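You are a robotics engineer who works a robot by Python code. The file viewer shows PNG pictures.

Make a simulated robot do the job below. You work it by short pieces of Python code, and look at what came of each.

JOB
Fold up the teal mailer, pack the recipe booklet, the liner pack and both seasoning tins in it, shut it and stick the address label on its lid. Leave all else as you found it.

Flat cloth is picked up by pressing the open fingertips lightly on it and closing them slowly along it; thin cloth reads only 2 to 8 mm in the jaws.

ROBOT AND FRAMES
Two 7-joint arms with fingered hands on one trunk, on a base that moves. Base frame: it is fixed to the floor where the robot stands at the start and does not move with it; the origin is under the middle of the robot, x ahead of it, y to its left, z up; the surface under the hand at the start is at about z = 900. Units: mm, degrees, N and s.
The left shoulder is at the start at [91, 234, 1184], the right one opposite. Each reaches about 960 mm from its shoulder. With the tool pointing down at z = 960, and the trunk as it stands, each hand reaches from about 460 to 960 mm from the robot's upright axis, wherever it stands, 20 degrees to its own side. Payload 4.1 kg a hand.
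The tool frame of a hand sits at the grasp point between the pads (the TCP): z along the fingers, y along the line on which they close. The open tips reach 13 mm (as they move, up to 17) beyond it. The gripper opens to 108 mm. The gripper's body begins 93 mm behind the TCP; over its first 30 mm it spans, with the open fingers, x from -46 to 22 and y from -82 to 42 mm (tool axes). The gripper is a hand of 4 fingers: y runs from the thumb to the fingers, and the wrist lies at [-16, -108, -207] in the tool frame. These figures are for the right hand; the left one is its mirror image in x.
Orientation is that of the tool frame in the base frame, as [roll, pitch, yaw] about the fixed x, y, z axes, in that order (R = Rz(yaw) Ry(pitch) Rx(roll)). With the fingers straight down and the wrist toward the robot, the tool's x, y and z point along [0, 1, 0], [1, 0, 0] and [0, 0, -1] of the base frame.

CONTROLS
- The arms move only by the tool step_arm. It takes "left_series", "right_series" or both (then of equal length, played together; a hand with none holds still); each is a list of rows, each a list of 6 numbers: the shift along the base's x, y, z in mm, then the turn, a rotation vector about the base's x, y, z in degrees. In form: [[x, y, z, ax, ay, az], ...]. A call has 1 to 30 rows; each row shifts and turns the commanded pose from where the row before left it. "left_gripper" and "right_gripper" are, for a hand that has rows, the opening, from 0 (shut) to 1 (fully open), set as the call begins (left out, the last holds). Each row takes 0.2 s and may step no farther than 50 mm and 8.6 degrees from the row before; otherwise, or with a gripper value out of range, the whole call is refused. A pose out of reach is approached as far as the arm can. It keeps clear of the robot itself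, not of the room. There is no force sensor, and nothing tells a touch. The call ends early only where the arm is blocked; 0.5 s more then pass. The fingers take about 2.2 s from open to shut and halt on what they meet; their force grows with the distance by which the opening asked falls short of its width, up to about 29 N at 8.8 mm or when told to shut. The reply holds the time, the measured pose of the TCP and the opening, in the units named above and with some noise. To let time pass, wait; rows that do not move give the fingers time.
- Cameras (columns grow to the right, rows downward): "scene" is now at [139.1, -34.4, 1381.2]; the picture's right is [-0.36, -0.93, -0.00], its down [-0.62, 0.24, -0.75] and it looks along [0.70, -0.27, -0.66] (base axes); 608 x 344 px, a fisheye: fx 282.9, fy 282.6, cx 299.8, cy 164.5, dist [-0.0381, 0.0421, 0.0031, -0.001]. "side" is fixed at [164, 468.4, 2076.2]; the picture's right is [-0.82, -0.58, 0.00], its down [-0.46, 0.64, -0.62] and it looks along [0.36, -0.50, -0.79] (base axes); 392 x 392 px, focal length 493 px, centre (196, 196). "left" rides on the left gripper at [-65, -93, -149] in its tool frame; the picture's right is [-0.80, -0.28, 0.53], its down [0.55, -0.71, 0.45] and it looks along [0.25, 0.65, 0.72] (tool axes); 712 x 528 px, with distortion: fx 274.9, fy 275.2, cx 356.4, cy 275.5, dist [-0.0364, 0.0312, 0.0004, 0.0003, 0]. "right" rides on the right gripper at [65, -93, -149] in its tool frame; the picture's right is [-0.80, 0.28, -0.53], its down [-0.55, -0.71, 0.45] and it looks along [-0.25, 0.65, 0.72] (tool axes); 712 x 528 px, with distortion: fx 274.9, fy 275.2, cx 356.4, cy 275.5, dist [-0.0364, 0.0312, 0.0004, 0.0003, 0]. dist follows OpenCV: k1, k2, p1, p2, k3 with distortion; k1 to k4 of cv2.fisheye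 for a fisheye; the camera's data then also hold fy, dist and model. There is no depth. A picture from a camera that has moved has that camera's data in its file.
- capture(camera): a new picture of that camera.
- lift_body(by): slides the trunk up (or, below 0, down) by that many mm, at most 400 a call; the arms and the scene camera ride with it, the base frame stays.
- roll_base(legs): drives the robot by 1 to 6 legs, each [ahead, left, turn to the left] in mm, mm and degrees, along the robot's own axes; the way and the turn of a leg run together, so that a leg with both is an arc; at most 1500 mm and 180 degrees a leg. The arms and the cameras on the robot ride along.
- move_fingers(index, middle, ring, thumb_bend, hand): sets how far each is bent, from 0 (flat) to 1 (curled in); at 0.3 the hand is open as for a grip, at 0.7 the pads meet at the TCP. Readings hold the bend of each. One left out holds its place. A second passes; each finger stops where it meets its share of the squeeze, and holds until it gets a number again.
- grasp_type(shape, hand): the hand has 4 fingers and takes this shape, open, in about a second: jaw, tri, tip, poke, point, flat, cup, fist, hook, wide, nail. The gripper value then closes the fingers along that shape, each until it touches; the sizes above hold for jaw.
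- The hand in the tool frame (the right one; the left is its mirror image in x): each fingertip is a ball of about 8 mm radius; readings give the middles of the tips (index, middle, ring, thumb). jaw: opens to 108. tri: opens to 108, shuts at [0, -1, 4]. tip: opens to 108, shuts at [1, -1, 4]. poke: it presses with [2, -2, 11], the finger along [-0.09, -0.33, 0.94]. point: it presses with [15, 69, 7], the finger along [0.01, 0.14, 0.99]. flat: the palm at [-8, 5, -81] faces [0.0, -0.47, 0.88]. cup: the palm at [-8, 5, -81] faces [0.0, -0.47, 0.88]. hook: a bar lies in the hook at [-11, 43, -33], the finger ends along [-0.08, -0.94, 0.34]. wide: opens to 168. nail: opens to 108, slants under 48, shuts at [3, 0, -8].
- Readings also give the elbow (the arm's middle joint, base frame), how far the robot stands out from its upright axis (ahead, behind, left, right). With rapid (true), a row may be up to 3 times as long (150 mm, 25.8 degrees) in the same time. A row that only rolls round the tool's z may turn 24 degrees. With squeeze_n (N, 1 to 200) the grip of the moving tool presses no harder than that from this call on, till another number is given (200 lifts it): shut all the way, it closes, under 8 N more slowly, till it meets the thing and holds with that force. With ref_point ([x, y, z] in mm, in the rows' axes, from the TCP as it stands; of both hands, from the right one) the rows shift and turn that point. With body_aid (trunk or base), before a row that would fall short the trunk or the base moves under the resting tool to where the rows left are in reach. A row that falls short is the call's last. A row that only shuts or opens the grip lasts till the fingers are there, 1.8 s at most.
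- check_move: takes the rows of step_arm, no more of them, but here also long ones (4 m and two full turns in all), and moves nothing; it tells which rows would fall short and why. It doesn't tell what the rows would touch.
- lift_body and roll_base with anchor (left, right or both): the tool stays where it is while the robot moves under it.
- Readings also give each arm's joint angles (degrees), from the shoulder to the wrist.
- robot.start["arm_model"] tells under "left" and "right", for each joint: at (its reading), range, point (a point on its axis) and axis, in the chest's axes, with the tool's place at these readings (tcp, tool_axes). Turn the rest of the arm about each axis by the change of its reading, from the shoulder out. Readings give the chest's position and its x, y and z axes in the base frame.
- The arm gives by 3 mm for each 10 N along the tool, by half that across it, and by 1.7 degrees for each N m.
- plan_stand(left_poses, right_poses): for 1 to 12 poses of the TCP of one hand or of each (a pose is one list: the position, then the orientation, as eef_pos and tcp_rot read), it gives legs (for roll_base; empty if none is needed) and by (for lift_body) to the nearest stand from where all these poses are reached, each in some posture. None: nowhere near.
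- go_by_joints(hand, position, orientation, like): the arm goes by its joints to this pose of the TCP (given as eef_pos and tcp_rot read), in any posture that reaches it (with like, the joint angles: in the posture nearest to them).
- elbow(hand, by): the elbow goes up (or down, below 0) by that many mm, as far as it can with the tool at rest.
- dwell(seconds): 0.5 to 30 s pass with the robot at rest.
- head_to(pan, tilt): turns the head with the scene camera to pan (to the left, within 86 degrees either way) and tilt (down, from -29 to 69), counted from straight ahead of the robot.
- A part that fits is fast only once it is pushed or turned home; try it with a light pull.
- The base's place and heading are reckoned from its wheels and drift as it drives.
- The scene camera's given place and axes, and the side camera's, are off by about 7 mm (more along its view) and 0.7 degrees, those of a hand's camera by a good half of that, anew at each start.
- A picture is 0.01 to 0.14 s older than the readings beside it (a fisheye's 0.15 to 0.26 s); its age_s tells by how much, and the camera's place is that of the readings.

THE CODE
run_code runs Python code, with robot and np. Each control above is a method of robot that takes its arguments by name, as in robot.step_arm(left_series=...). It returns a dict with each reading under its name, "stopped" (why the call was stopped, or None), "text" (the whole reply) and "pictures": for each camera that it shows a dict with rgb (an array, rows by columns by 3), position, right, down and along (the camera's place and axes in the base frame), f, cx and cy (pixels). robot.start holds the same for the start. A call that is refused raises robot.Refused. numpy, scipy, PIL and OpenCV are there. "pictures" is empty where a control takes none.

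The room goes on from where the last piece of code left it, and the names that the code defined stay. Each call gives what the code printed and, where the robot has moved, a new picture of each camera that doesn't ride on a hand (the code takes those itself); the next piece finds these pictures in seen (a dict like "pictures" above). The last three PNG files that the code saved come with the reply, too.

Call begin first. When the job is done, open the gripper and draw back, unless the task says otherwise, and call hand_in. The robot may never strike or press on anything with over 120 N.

Request:
begin()

```text
The code runs in /workdir/runs/start0.
t: 0.0
left_eef_pos: [595.4, 41.0, 1114.2]
left_tcp_rot: [-179.9, -0.1, 89.9]
left_grip_width: 107.5
left_shape: jaw
left_bend: [0.3, 0.3, 0.3, 0.3]
left_fingertips: [[-9.1, 61.4, 3.2], [10.6, 61.3, 4.1], [28.4, 61.7, -0.1], [6.3, -61.3, 2.4]]
left_joint angles: [75.5, 35.5, -44.9, 122.8, 55.5, -115.5, 82.7]
left_elbow: [453.8, 353.6, 1140.8]
right_eef_pos: [417.7, -376.8, 1157.2]
right_tcp_rot: [-179.9, 0.0, 90.0]
right_grip_width: 107.5
right_shape: jaw
right_bend: [0.3, 0.3, 0.3, 0.3]
right_fingertips: [[9.3, 60.7, 2.9], [-9.6, 62.0, 3.8], [-27.6, 61.4, -0.1], [-7.6, -61.4, 2.7]]
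right_joint angles: [3.6, 96.9, 33.0, 122.5, -86.1, 86.6, -143.0]
right_elbow: [101.6, -616.6, 1232.7]
trunk travel left (down, up): [-675.0, 265.0]
robot x, y, heading: [1.5, 0.2, 0.1]
stands out: [677.0, 289.0, 422.0, 693.0]
chest position: [3.3, -1.3, 1168.5]
chest axes: [[1.0, 0.0, -0.0033], [0.0, 1.0, 0.0015], [0.0033, -0.0015, 1.0]]
head pan, tilt: [-20.9, 41.1]
at 0 s; pictures: scene, side
```

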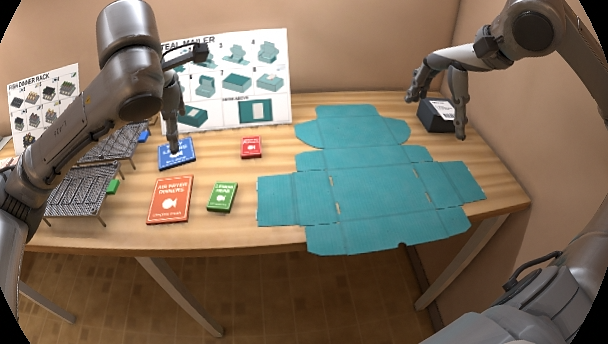

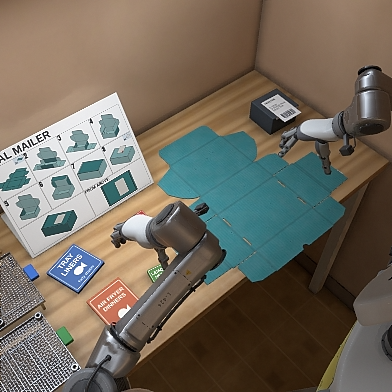

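```python
import cv2, numpy as np, json
from PIL import Image
print(robot.start.keys())
print(robot.start['pictures'].keys())
print({k:v for k,v in robot.start['pictures']['scene'].items() if k!='rgb'})
def save(p,name,scale=2,crop=None):
    im=p['rgb'] if isinstance(p,dict) else p
    if crop: im=im[crop[1]:crop[3],crop[0]:crop[2]]
    im=cv2.resize(np.ascontiguousarray(im),None,fx=scale,fy=scale,interpolation=cv2.INTER_CUBIC)
    Image.fromarray(im).save(name)
r=robot.capture(camera='left'); print(r.keys()); pl=r['pictures']['left']
r=robot.capture(camera='right'); pr=r['pictures']['right']
save(pl,'l.png',2); save(pr,'r.png',2)
save(robot.start['pictures']['scene'],'s.png',3)
print(robot.start['arm_model'])
```

```text
dict_keys(['stopped', 'text', 't', 'left_eef_pos', 'left_tcp_rot', 'left_grip_width', 'left_shape', 'left_bend', 'left_fingertips', 'left_joint angles', 'left_elbow', 'right_eef_pos', 'right_tcp_rot', 'right_grip_width', 'right_shape', 'right_bend', 'right_fingertips', 'right_joint angles', 'right_elbow', 'trunk travel left (down, up)', 'robot x, y, heading', 'stands out', 'chest position', 'chest axes', 'head pan, tilt', 'pictures', 'arm_model'])
dict_keys(['scene', 'right', 'left', 'side'])
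{'position': array([ 139.1,  -34.4, 1381.2]), 'right': array([-3.567e-01, -9.342e-01, -3.000e-04]), 'down': array([-0.6163,  0.2355, -0.7515]), 'along': array([ 0.7022, -0.2679, -0.6597]), 'f': 282.9, 'cx': 299.8, 'cy': 164.5, 'fy': 282.6, 'dist': array([-0.0381,  0.0421,  0.0031, -0.001 ]), 'model': 'fisheye', 'age_s': 0.204}
dict_keys(['stopped', 'text', 'taken', 'pictures'])
{'left': {'at': [75.46, 35.46, -44.87, 122.77, 55.54, -115.49, 82.66], 'range': [[-66.0, 170.0], [-23.0, 147.0], [-147.0, 147.0], [2.0, 144.0], [-164.0, 164.0], [-115.0, 115.0], [-172.0, 172.0]], 'point': [[66.1, 167.5, 0.3], [87.1, 236.3, 15.8], [192.8, 278.7, 0.6], [451.6, 351.8, -22.1], [464.8, 253.0, 25.0], [478.2, 60.6, 157.1], [511.5, 60.6, 113.4]], 'axis': [[0.001, -0.9558, -0.2941], [0.2479, -0.2846, 0.926], [-0.9196, -0.3698, 0.1325], [0.041, -0.426, -0.9038], [0.1692, 0.8944, -0.4139], [-0.7888, -0.129, -0.601], [-0.6063, 0.0016, 0.7953]], 'slides': [False, False, False, False, False, False, False], 'tcp': [587.6, 44.0, -49.2], 'tool_axes': [[0.0, 1.0, -0.002], [1.0, 0.0, 0.0056], [0.0056, -0.002, -1.0]]}, 'right': {'at': [3.62, 96.89, 33.04, 122.46, -86.06, 86.62, -143.03], 'range': [[-66.0, 170.0], [-23.0, 147.0], [-147.0, 147.0], [2.0, 144.0], [-164.0, 164.0], [-115.0, 115.0], [-172.0, 172.0]], 'point': [[66.1, -163.9, 0.8], [67.5, -237.4, 0.9], [68.8, -351.4, 14.9], [96.9, -614.9, 66.3], [181.5, -576.3, 125.6], [300.7, -389.3, 199.5], [334.0, -389.3, 155.7]], 'axis': [[-0.001, -0.9549, 0.297], [-0.9978, -0.0187, -0.0635], [0.0109, -0.9925, 0.1219], [-0.5988, 0.0912, 0.7957], [0.6699, 0.6016, 0.4352], [-0.4791, 0.798, -0.3656], [0.6057, -0.0008, -0.7957]], 'slides': [False, False, False, False, False, False, False], 'tcp': [409.9, -373.3, -7.0], 'tool_axes': [[-0.0008, 1.0, -0.0016],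 [1.0, 0.0008, 0.0049], [0.0049, -0.0016, -1.0]]}}
at 0 s; pictures: l.png, r.png, s.png
```

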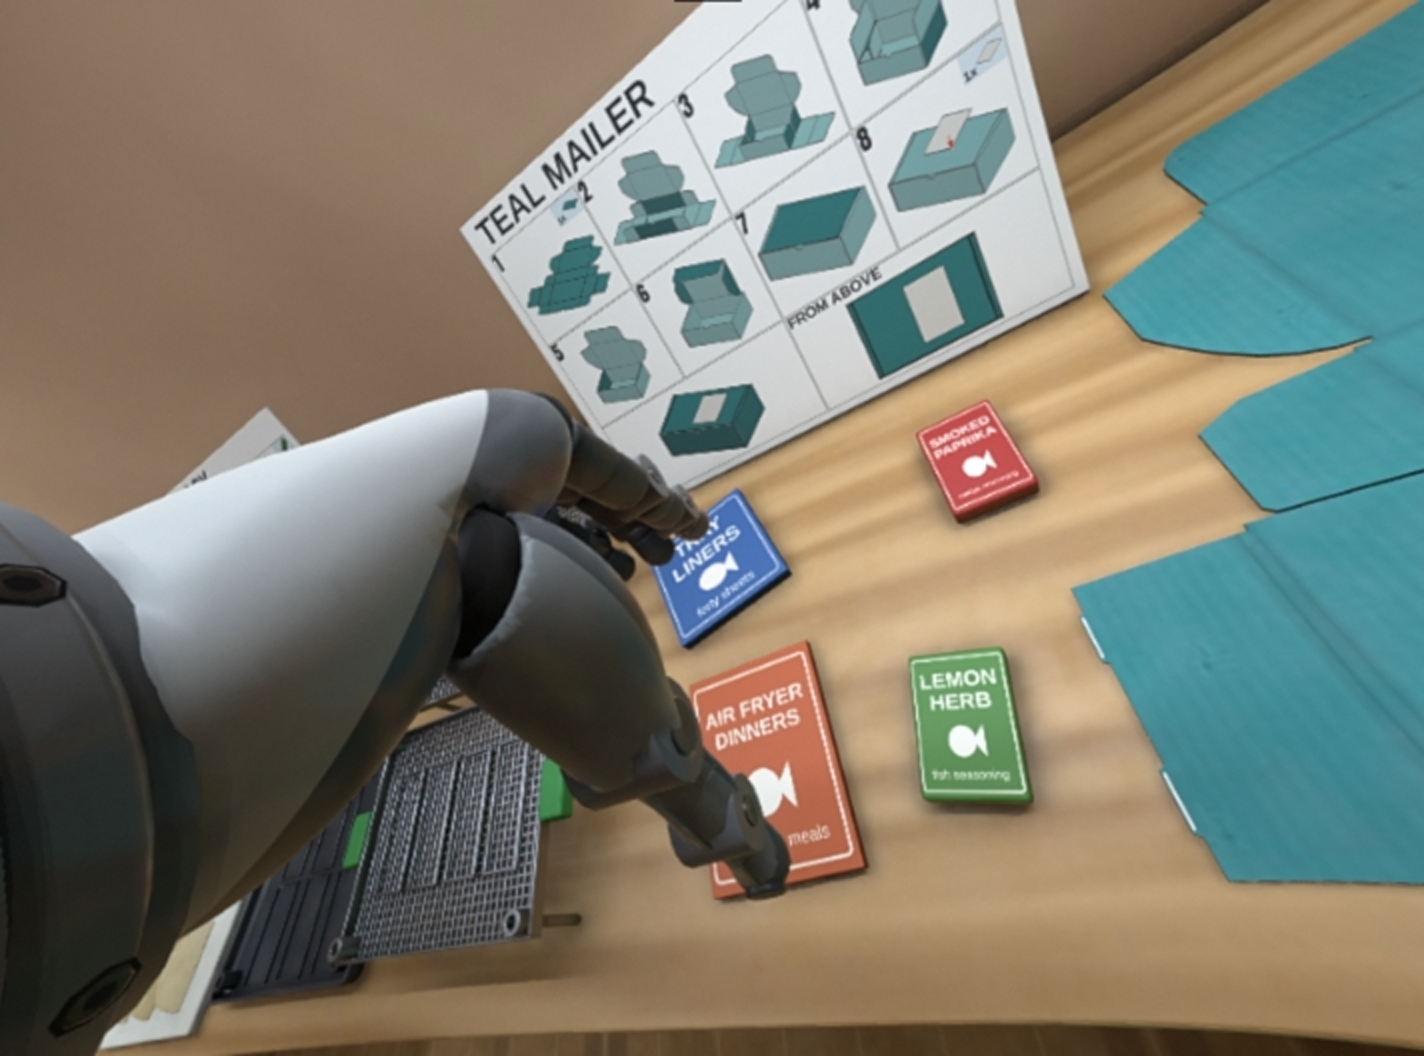

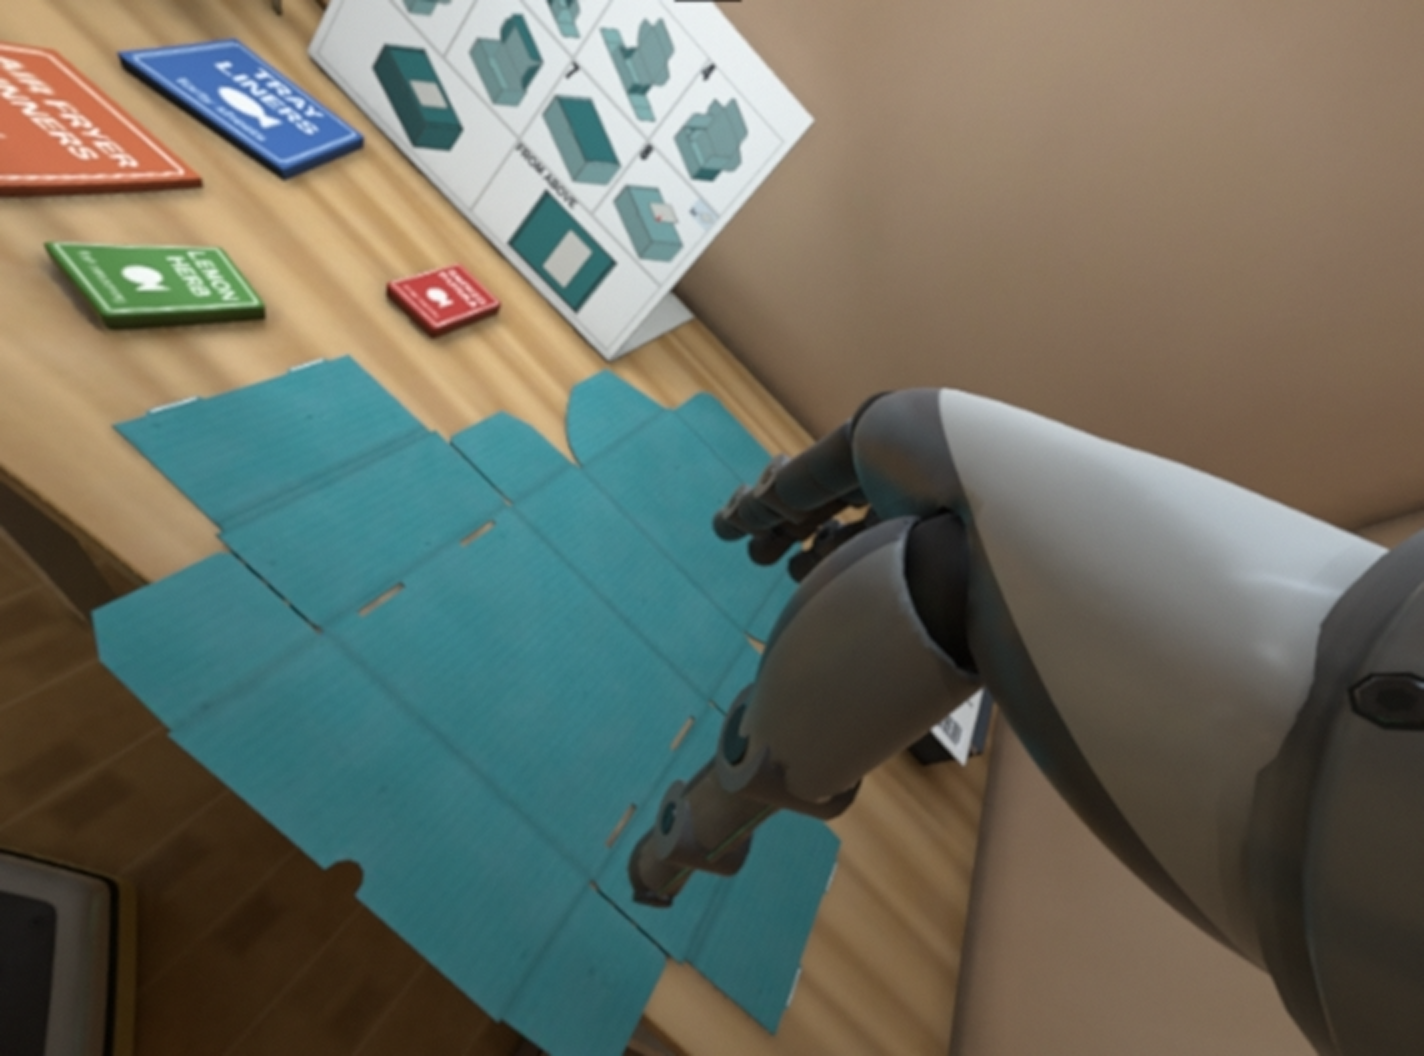

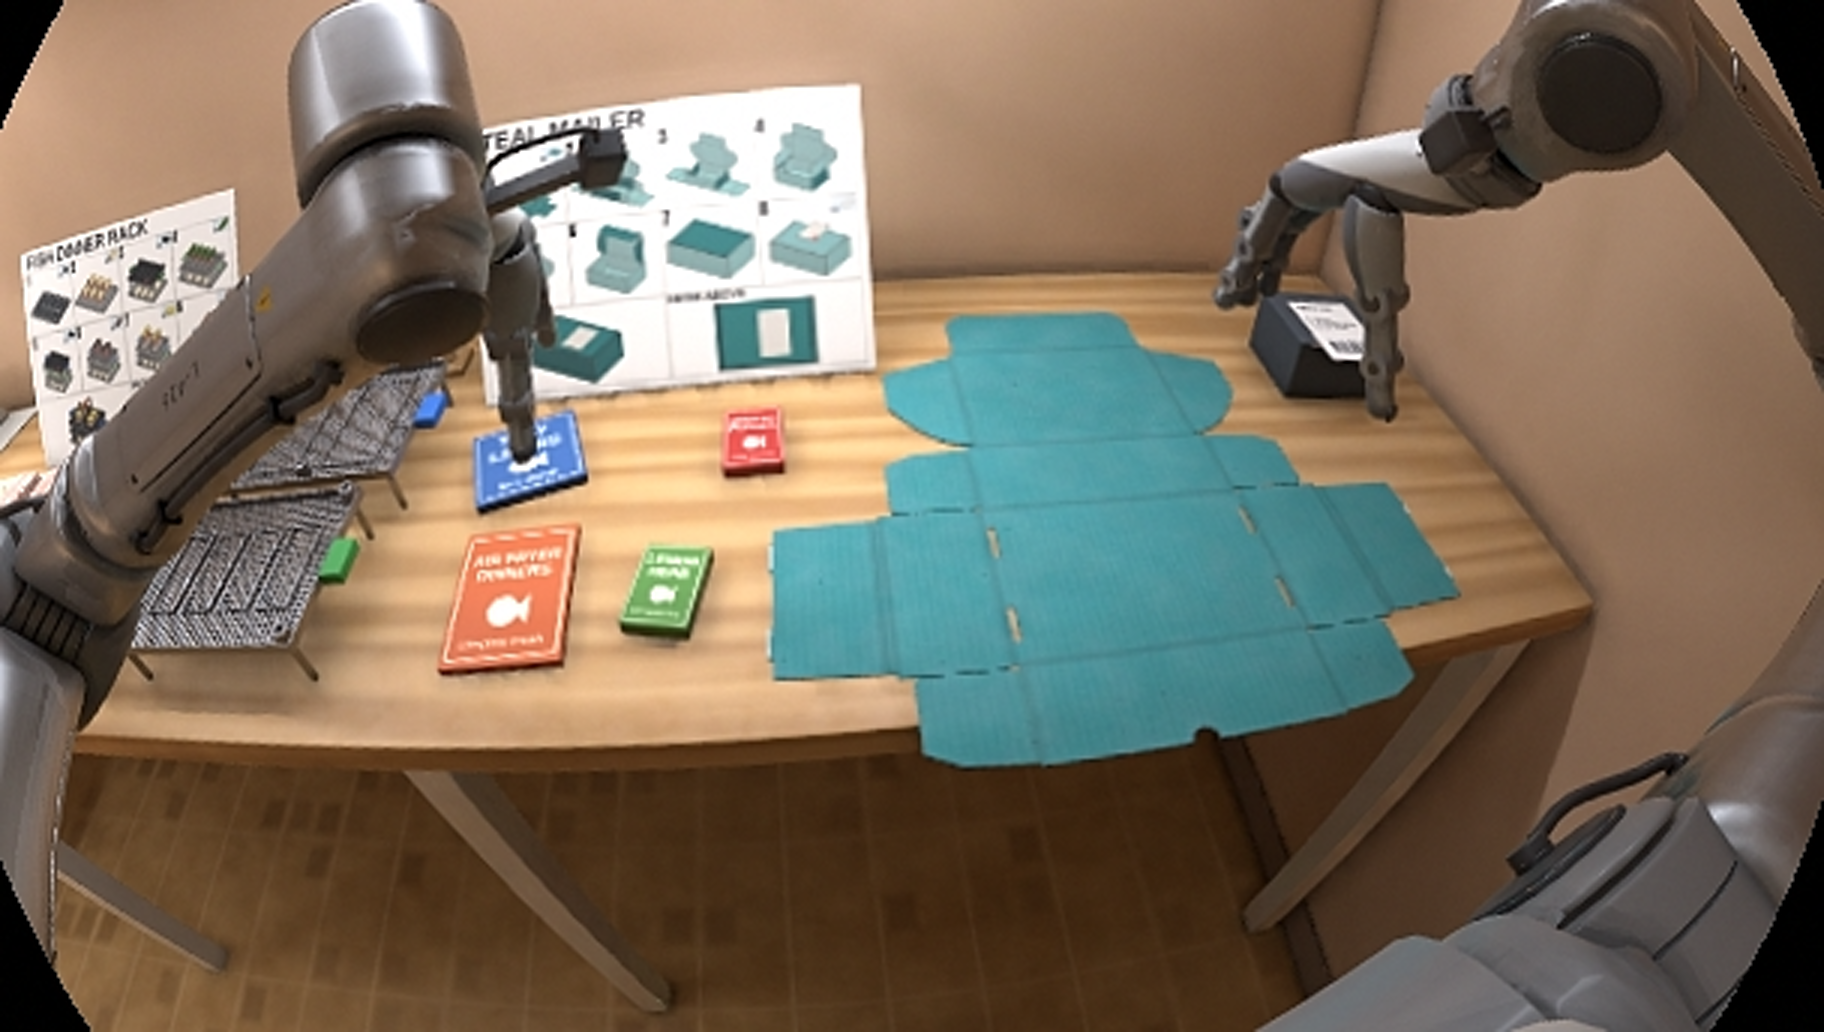

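```python
from scipy.spatial.transform import Rotation as Rot
def Kof(p): return np.array([[p['f'],0,p['cx']],[0,p.get('fy',p['f']),p['cy']],[0,0,1.]])
def Rof(p):
    R=np.array([p['right'],p['down'],p['along']],float)
    u,s,vt=np.linalg.svd(R); return u@vt
def proj(p,P):
    P=np.atleast_2d(np.asarray(P,float)); C=(P-p['position'])@Rof(p).T
    K=Kof(p); m=p.get('model')
    z=np.maximum(C[:,2],1e-3)
    if m=='fisheye':
        r=np.hypot(C[:,0],C[:,1]); th=np.arctan2(r,C[:,2]); d=p['dist']
        td=th*(1+d[0]*th**2+d[1]*th**4+d[2]*th**6+d[3]*th**8)
        x=td*C[:,0]/np.maximum(r,1e-9); y=td*C[:,1]/np.maximum(r,1e-9)
    else:
        x=C[:,0]/z; y=C[:,1]/z
        if 'dist' in p and p['dist'] is not None:
            k1,k2,p1,p2,k3=p['dist']; r2=x*x+y*y; s=1+k1*r2+k2*r2**2+k3*r2**3
            x,y=x*s+2*p1*x*y+p2*(r2+2*x*x), y*s+p1*(r2+2*y*y)+2*p2*x*y
    out=np.stack([K[0,0]*x+K[0,2],K[1,1]*y+K[1,2]],1)
    out[C[:,2]<5]=-9999
    return out
def ray(p,uv):
    uv=np.asarray(uv,float).reshape(-1,1,2); K=Kof(p)
    if p.get('model')=='fisheye': n=cv2.fisheye.undistortPoints(uv,K,np.array(p['dist'],float).reshape(4,1))
    elif 'dist' in p and p['dist'] is not None: n=cv2.undistortPointsIter(uv,K,np.array(p['dist'],float),None,None,(3,100,1e-9))
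    else: n=cv2.undistortPoints(uv,K,None)
    n=n.reshape(-1,2); d=np.c_[n,np.ones(len(n))]@Rof(p)
    return d/np.linalg.norm(d,axis=1,keepdims=True)
def onz(p,uv,z=900):
    d=ray(p,uv); o=np.array(p['position']); t=(z-o[2])/d[:,2]
    return o+d*t[:,None]
def tri(obs):
    A=np.zeros((3,3)); b=np.zeros(3); ds=[]
    for p,uv in obs:
        d=ray(p,uv)[0]; M=np.eye(3)-np.outer(d,d); A+=M; b+=M@p['position']; ds.append((M,p['position']))
    X=np.linalg.solve(A,b); return X,[round(float(np.linalg.norm(M@(X-o))),1) for M,o in ds]
def top(p,name=None,z=900,xr=(250,950),yr=(-750,350),s=1.4,grid=50):
    xs=np.arange(xr[1],xr[0],-1/s); ys=np.arange(yr[1],yr[0],-1/s)
    X,Y=np.meshgrid(xs,ys,indexing='ij')
    uv=proj(p,np.c_[X.ravel(),Y.ravel(),np.full(X.size,z)]).astype(np.float32).reshape(X.shape+(2,))
    im=cv2.remap(np.ascontiguousarray(p['rgb']),uv[...,0],uv[...,1],cv2.INTER_CUBIC)
    if grid:
        ov=im.copy()
        for x in range(int(np.ceil(xr[0]/grid))*grid,int(xr[1]),grid):
            r_=int(round((xr[1]-x)*s)); cv2.line(ov,(0,r_),(im.shape[1],r_),(255,255,255),1)
        for y in range(int(np.ceil(yr[0]/grid))*grid,int(yr[1]),grid):
            c=int(round((yr[1]-y)*s)); cv2.line(ov,(c,0),(c,im.shape[0]),(255,255,255),1)
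        im=cv2.addWeighted(ov,0.25,im,0.75,0)
        for x in range(int(np.ceil(xr[0]/grid))*grid,int(xr[1]),grid):
            r_=int(round((xr[1]-x)*s)); cv2.putText(im,str(x),(2,r_-2),0,0.45,(255,255,0),1)
        for y in range(int(np.ceil(yr[0]/grid))*grid,int(yr[1]),grid):
            c=int(round((yr[1]-y)*s)); cv2.putText(im,str(y),(c+2,12),0,0.45,(255,255,0),1)
    if name: Image.fromarray(im).save(name)
    return im
ps=robot.start['pictures']['scene']; pside=robot.start['pictures']['side']
top(ps,'a.png',xr=(150,1000),yr=(-800,450)); top(pr,'b.png',xr=(150,1000),yr=(-800,450)); top(pside,'c.png',xr=(150,1000),yr=(-800,450))
```

```text
at 0 s; pictures: a.png, b.png, c.png
```

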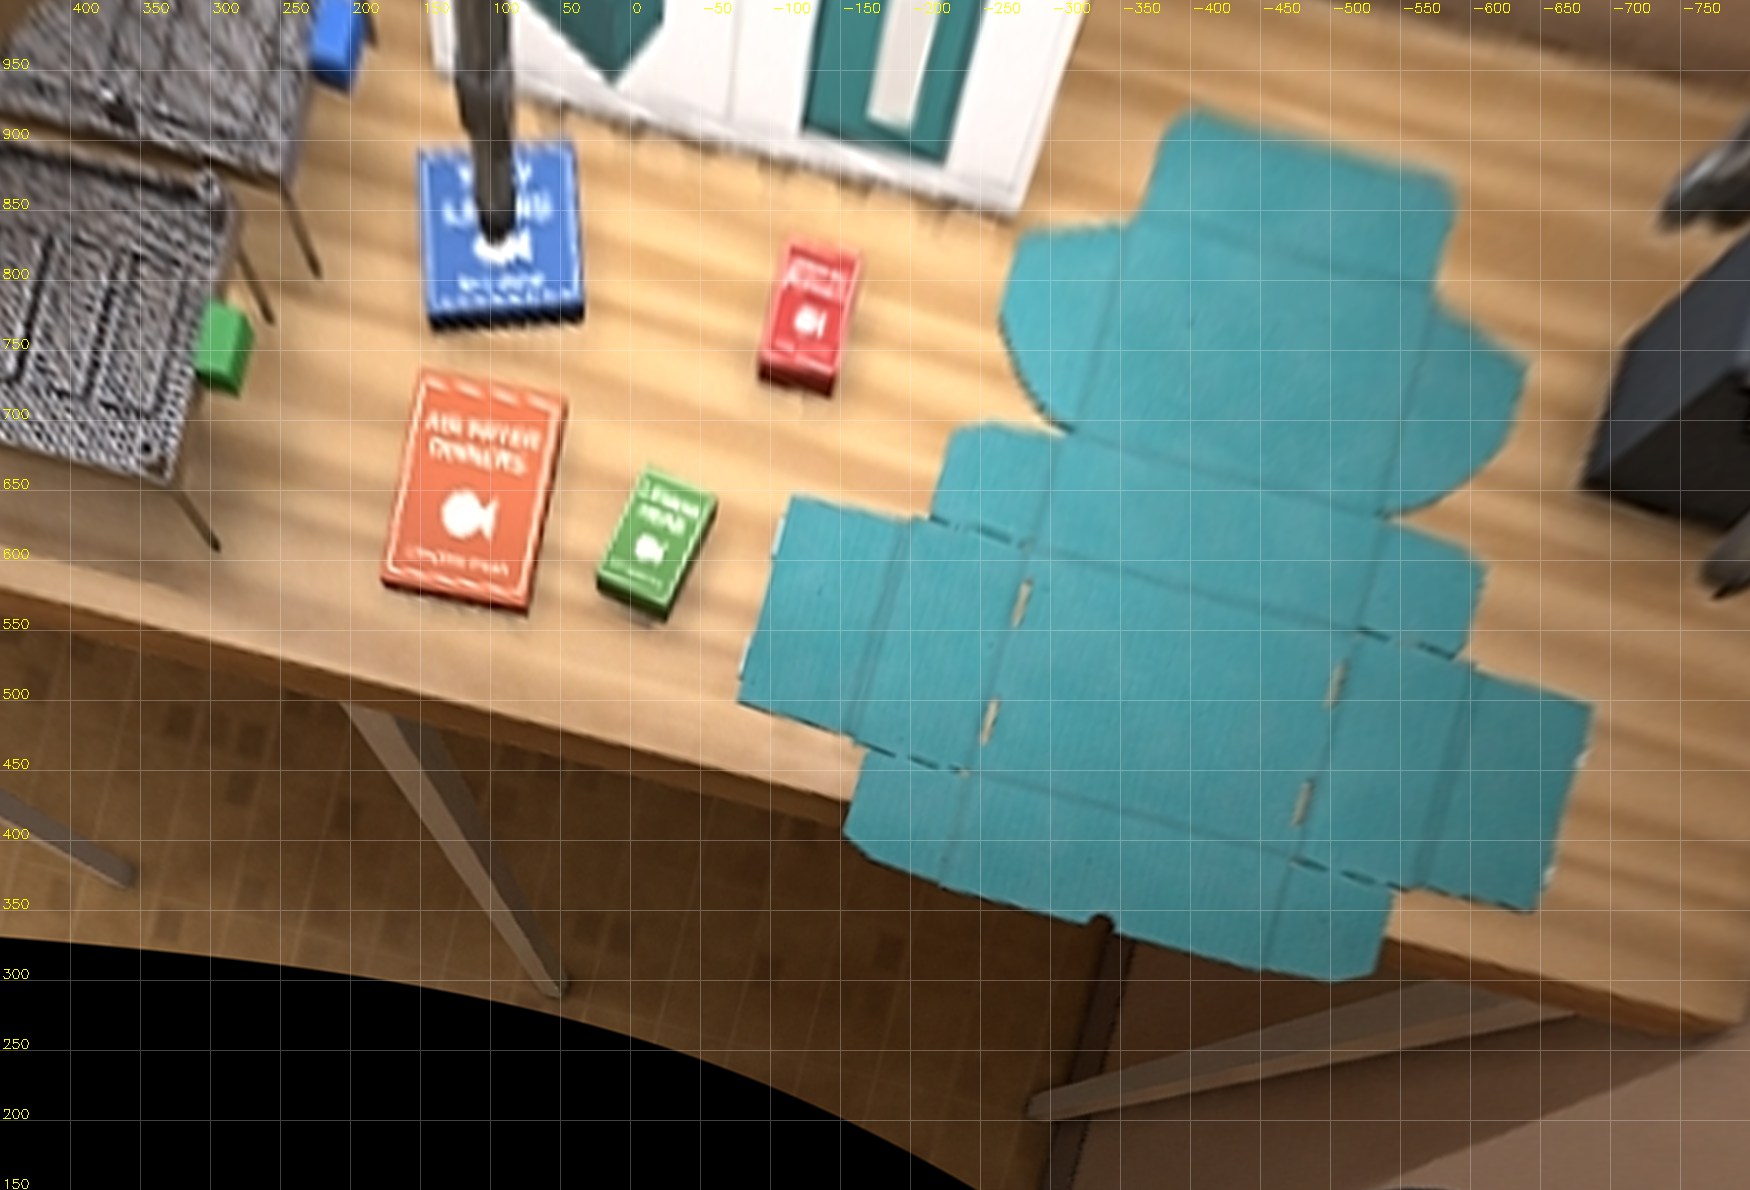

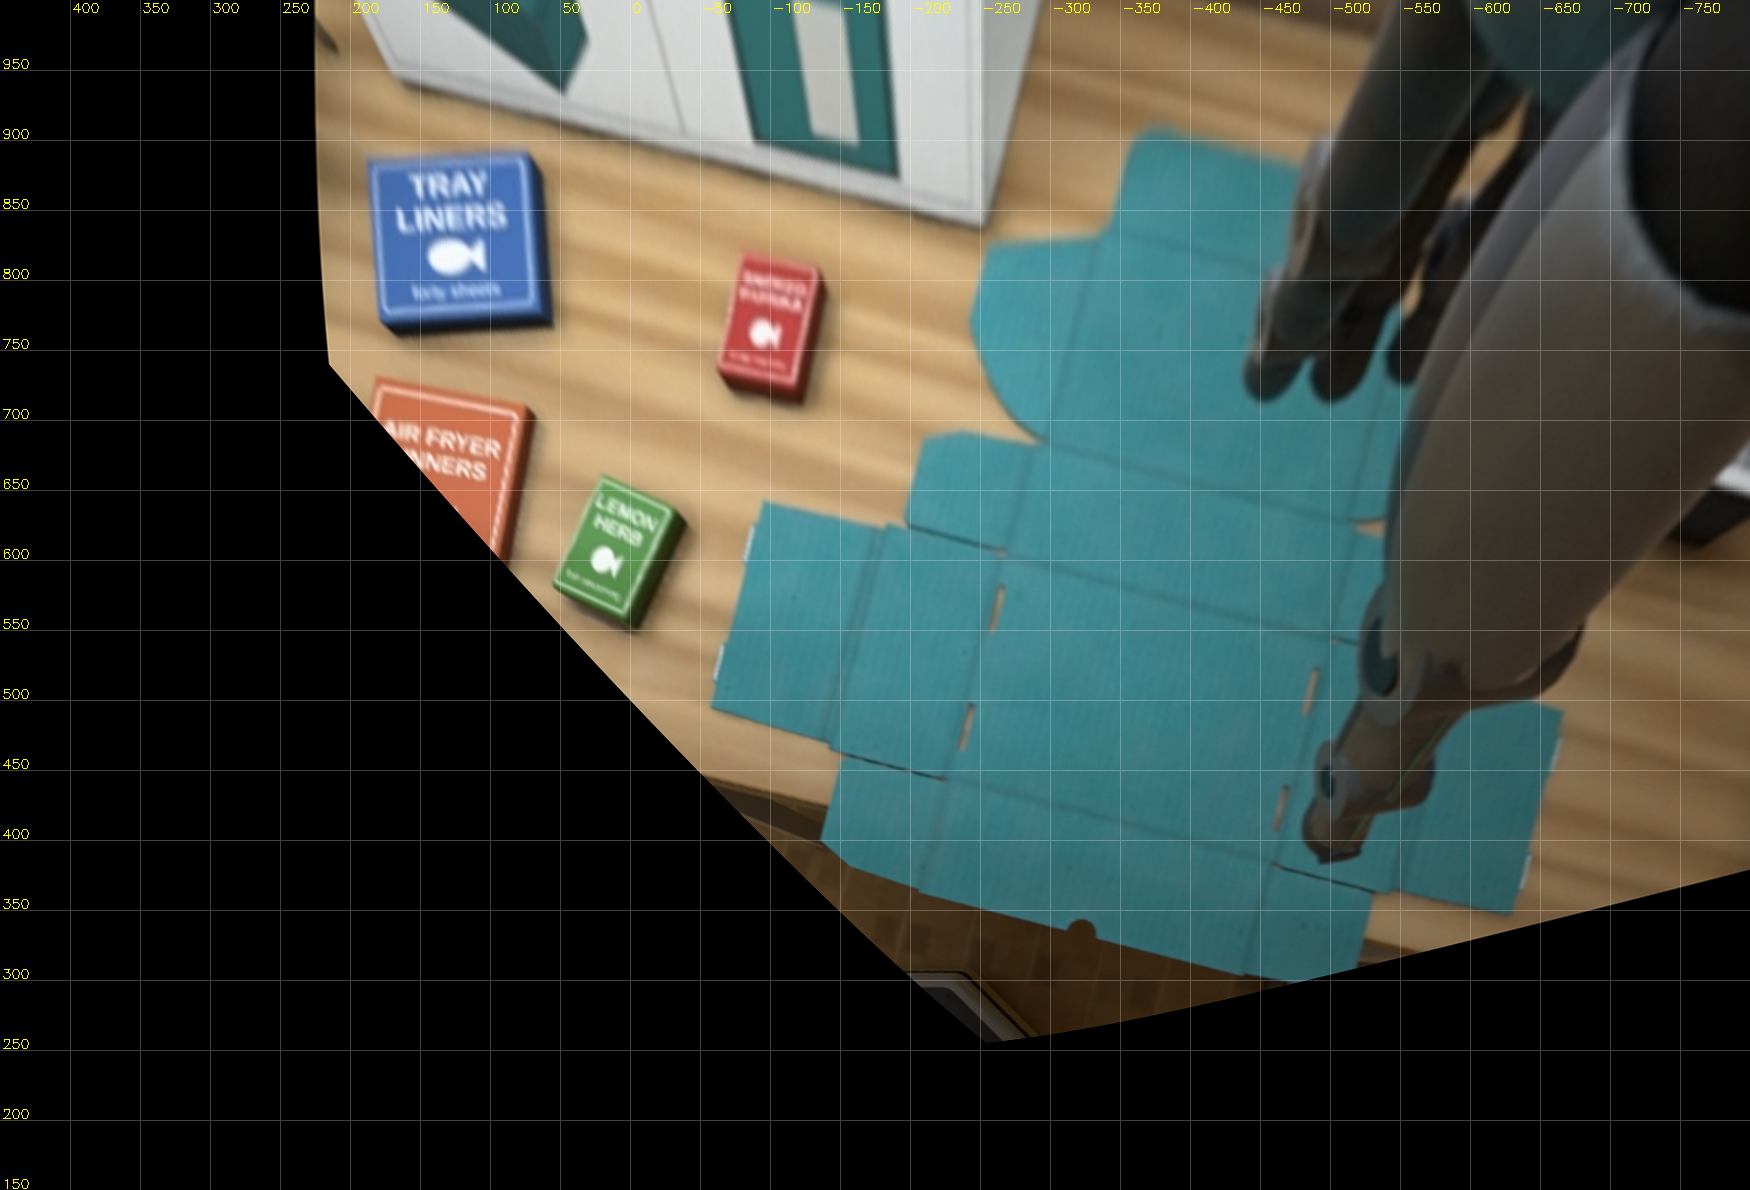

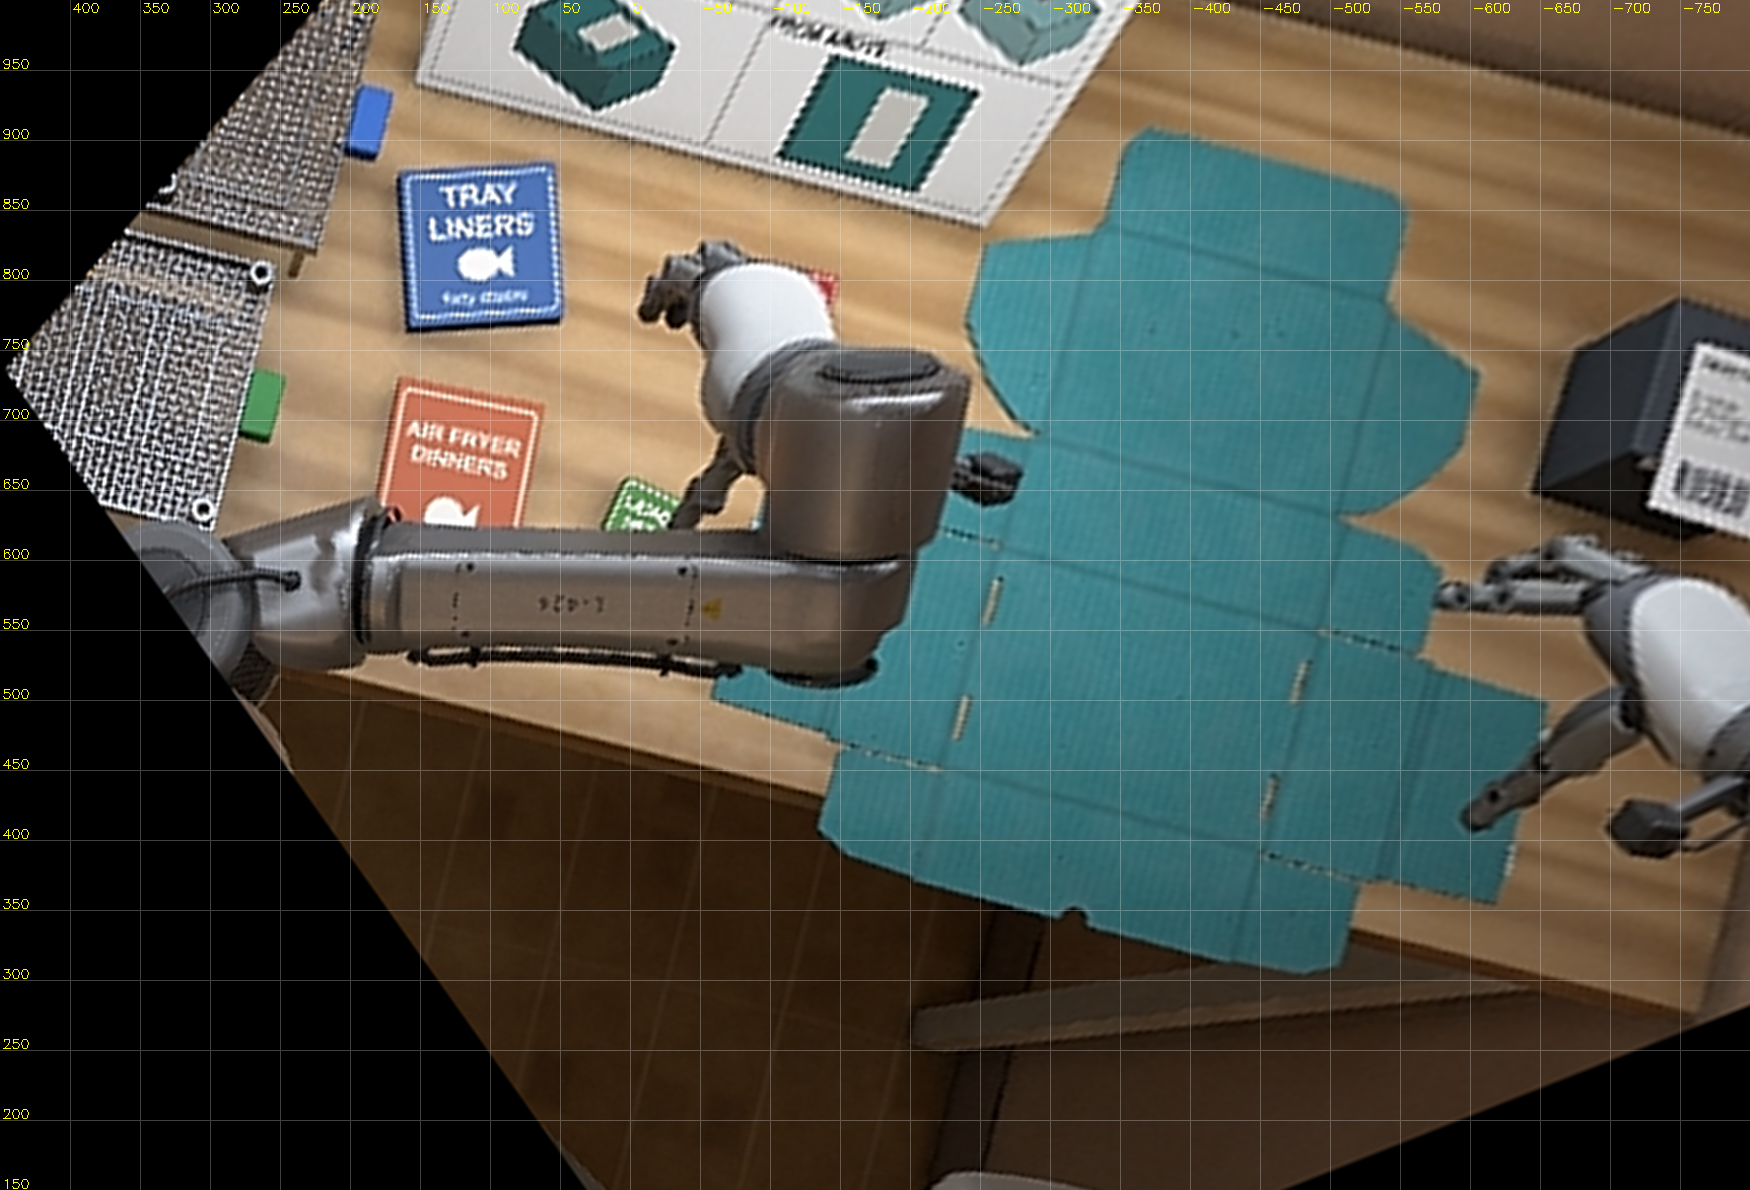

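```python
S=dict(robot.start)
def upd(r):
    for k,v in r.items():
        if k not in('pictures','text'): S[k]=v
    return r
def Rm(rpy): return Rot.from_euler('xyz',rpy,degrees=True).as_matrix()
def pose(h): return np.array(S[h+'_eef_pos'],float),Rm(S[h+'_tcp_rot'])
def rv(v): return Rot.from_rotvec(np.radians(np.array(v,float))).as_matrix()
def rows_to(p0,R0,p1,R1,n=None,mm=30,deg=6):
    d=np.array(p1,float)-p0; w=np.degrees(Rot.from_matrix(R1@R0.T).as_rotvec())
    if n is None: n=max(1,int(np.ceil(max(np.linalg.norm(d)/mm,np.linalg.norm(w)/deg))))
    return [list(d/n)+list(w/n)]*n
def st(h=None):
    for k in (['left','right'] if h is None else [h]):
        print(k,S[k+'_eef_pos'],S[k+'_tcp_rot'],'w',S[k+'_grip_width'],'elb',S[k+'_elbow'],'q',S[k+'_joint angles'])
    print('t',S['t'],'stopped',S['stopped'])
p0,R0=pose('left')
R1=rv([0,-28,0])@R0
rows=rows_to(p0,R0,[760,60,1090],R1)
r=robot.check_move(left_series=rows); print(r['text'])
```

```text
every row is in reach
left fingertips at the last pose, as now bent (base frame): [[814.0, 52.0, 1117.0], [815.0, 71.0, 1117.0], [813.0, 89.0, 1121.0], [705.0, 68.0, 1061.0]]
at 0 s; pictures: scene, side
```

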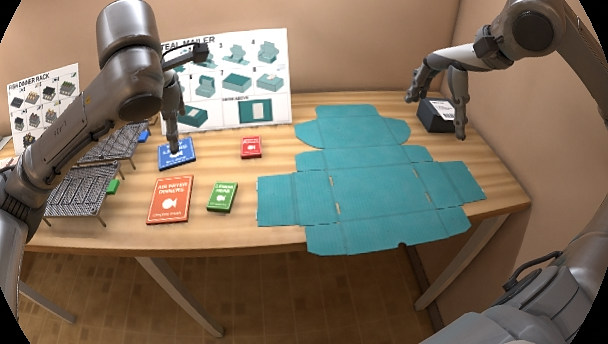

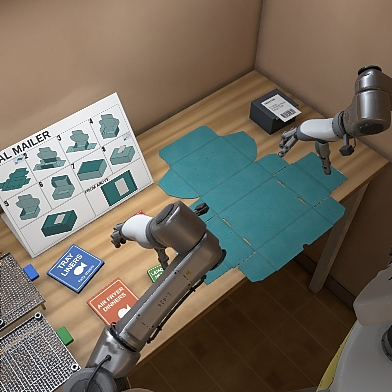

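```python
R1=rv([0,0,-13])@rv([0,-28,0])@R0
rows=rows_to(p0,R0,[790,60,1060],R1)
r=upd(robot.step_arm(left_series=rows)); st('left'); print(r['pictures'].keys())
def cap(c): return robot.capture(camera=c)['pictures'][c]
pl2=cap('left')
# rectify the sheet
def plane_view(p,o,ex,ey,w,h,s,name=None):
    a=np.arange(0,w,1/s); b=np.arange(0,h,1/s); B,A=np.meshgrid(b,a,indexing='ij')
    P=np.array(o,float)+A.reshape(-1,1)*np.array(ex)+B.reshape(-1,1)*np.array(ey)
    uv=proj(p,P).astype(np.float32).reshape(A.shape+(2,))
    im=cv2.remap(np.ascontiguousarray(p['rgb']),uv[...,0],uv[...,1],cv2.INTER_CUBIC)
    if name: Image.fromarray(im).save(name)
    return im
a=np.radians(-13.7); U=np.array([np.cos(a),np.sin(a),0]); V=np.array([-np.sin(a),np.cos(a),0]); Z=np.array([0,0,1.])
up=np.cos(np.radians(15))*Z+np.sin(np.radians(15))*U
plane_view(pl2,np.array([940,160,900])+up*330+V*10,-V,-up,440,340,3.4,'a.png')
```

```text
left [789.1, 60.4, 1062.0] [152.0, 0.0, 76.9] w 107.6 elb [427.7, 394.9, 1096.1] q [66.3, 40.7, -57.4, 101.7, 21.0, -64.8, 65.6]
t 2.5 stopped None
dict_keys([])
at 3 s; pictures: scene, side, a.png
```

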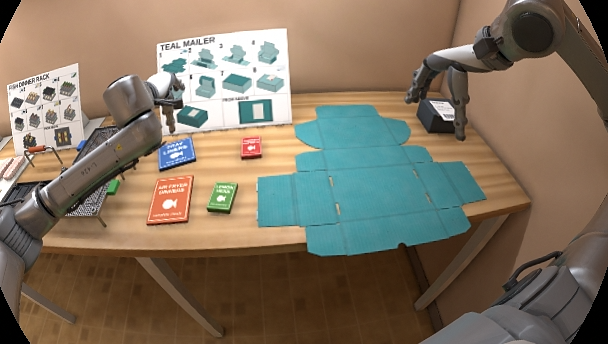

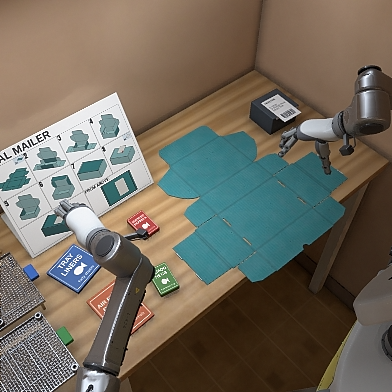

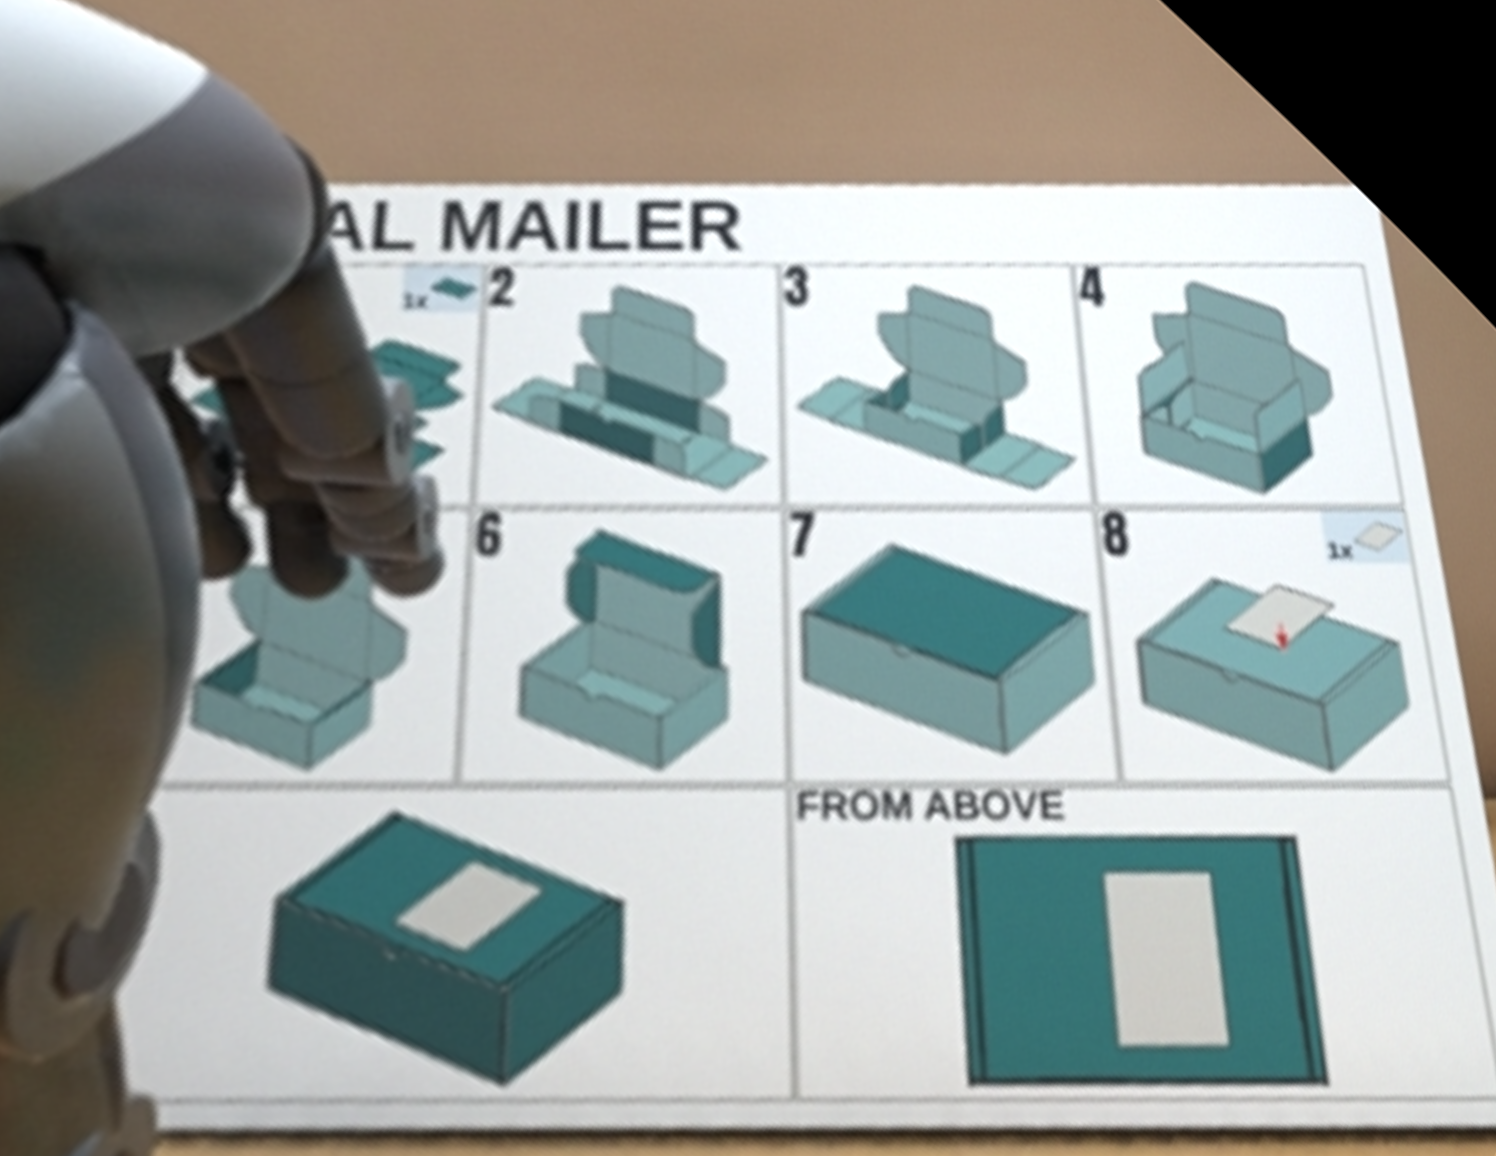

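```python
p0,R0=pose('left')
Rdown=Rm([180,0,90])
r=upd(robot.step_arm(left_series=rows_to(p0,R0,[640,120,1100],rv([0,0,-30])@rv([0,-15,0])@Rdown))); st('left')
r=upd(robot.head_to(pan=-70,tilt=40)); print(r['pictures'].keys())
pA=cap('scene')
r=upd(robot.head_to(pan=-35,tilt=42))
pB=cap('scene')
save(pA,'a.png',2)
save(seen['side'],'b.png',8,crop=(235,75,315,145))
```

```text
left [641.5, 120.3, 1099.9] [165.0, 0.0, 59.9] w 107.6 elb [360.6, 510.2, 1173.4] q [66.6, 62.6, -51.2, 127.4, 53.7, -65.3, 53.1]
t 4.3 stopped None
dict_keys([])
at 7 s; pictures: scene, side, a.png, b.png
```

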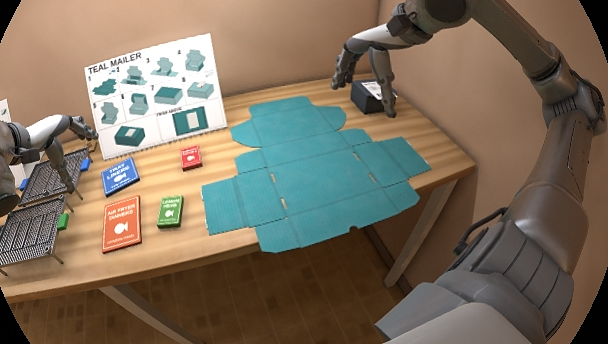

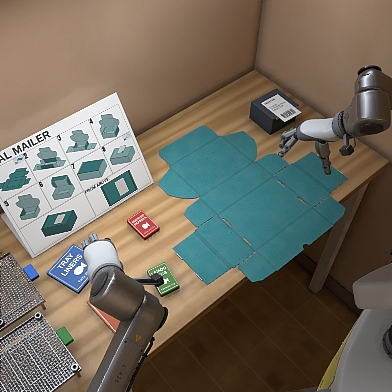

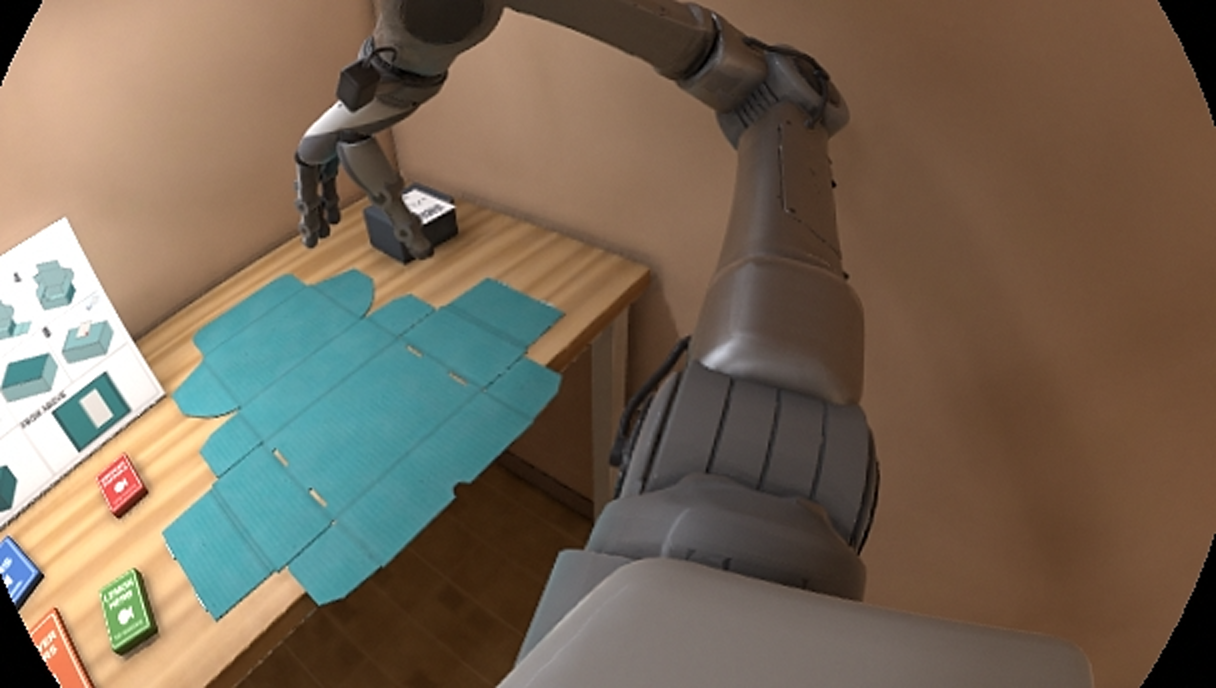

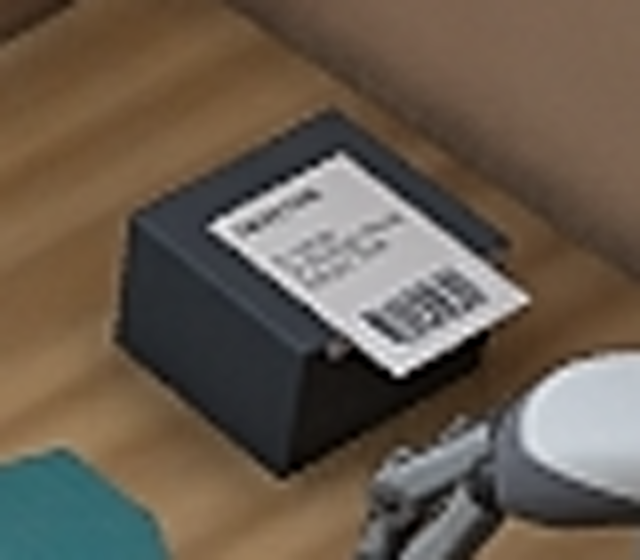

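```python
for uv in [(500/2,458/2),(590/2,522/2)]:
    P=onz(pA,uv,0)[0]; print(P.round(), P@U,P@V)
for uv in [(652/2,270/2),(470/2,197/2)]:
    P=onz(pA,uv,900)[0]; print(P.round(), P@U,P@V)
for uv in [(255,69),(330,113)]:
    P=onz(pside,uv,900)[0]; print(P.round(), P@U,P@V)
AM=robot.start['arm_model']
def fk(h,q,chest=None):
    m=AM[h]; pts=np.array(m['point'],float); ax=np.array(m['axis'],float)
    dq=np.radians(np.array(q,float)-m['at'])
    R=np.eye(3); t=np.zeros(3); P=[]; A=[]
    for i in range(7):
        p=R@pts[i]+t; a_=R@ax[i]; a_/=np.linalg.norm(a_); P.append(p); A.append(a_)
        Ri=Rot.from_rotvec(a_*dq[i]).as_matrix(); R=Ri@R; t=Ri@(t-p)+p
    tcp=R@np.array(m['tcp'])+t; T=R@np.array(m['tool_axes']).T
    cp,cR=chest if chest else (np.array(S['chest position']),np.array(S['chest axes']).T)
    return cR@tcp+cp, cR@T, np.array(P)@cR.T+cp, np.array(A)@cR.T
for h in ['left','right']:
    t,T,P,A=fk(h,S[h+'_joint angles']); print(t.round(1),S[h+'_eef_pos'],Rot.from_matrix(T).as_euler('xyz',degrees=True).round(1),P[3].round(),S[h+'_elbow'],P[5].round())
p0,R0=pose('right')
r=robot.check_move(right_series=rows_to(p0,R0,[500,-330,1100],R0)); print(r.keys(), r['text'])
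```

```text
[ 723. -956.    0.] 929.2168805047767 -757.4148192100915
[ 385. -842.    0.] 573.258914207282 -726.8637191086239
[ 256. -796.  900.] 436.7638396327929 -712.5132589377838
[ 660. -926.  900.] 860.7549708146115 -743.0730372128104
[ 871. -916.  900.] 1063.314894736984 -684.037816372108
[ 530. -858.  900.] 717.8645640020275 -707.6559633959748
[ 636.4  121.  1101.9] [641.1, 120.1, 1100.4] [165.  -0.  60.] [ 361.  507. 1172.] [362.5, 508.2, 1170.5] [ 507.  214. 1274.]
[ 413.9 -376.2 1159.3] [417.8, -376.7, 1157.2] [ 1.799e+02 -1.000e-01  9.000e+01] [ 100. -618. 1234.] [99.4, -619.8, 1237.7] [ 305. -393. 1366.]
dict_keys(['stopped', 'text', 'every row is in reach', 'right fingertips at the last pose, as now bent (base frame)', 'pictures']) every row is in reach
right fingertips at the last pose, as now bent (base frame): [[559.0, -320.0, 1097.0], [560.0, -339.0, 1097.0], [560.0, -357.0, 1101.0], [437.0, -336.0, 1099.0]]
at 7 s; pictures: scene, side
```

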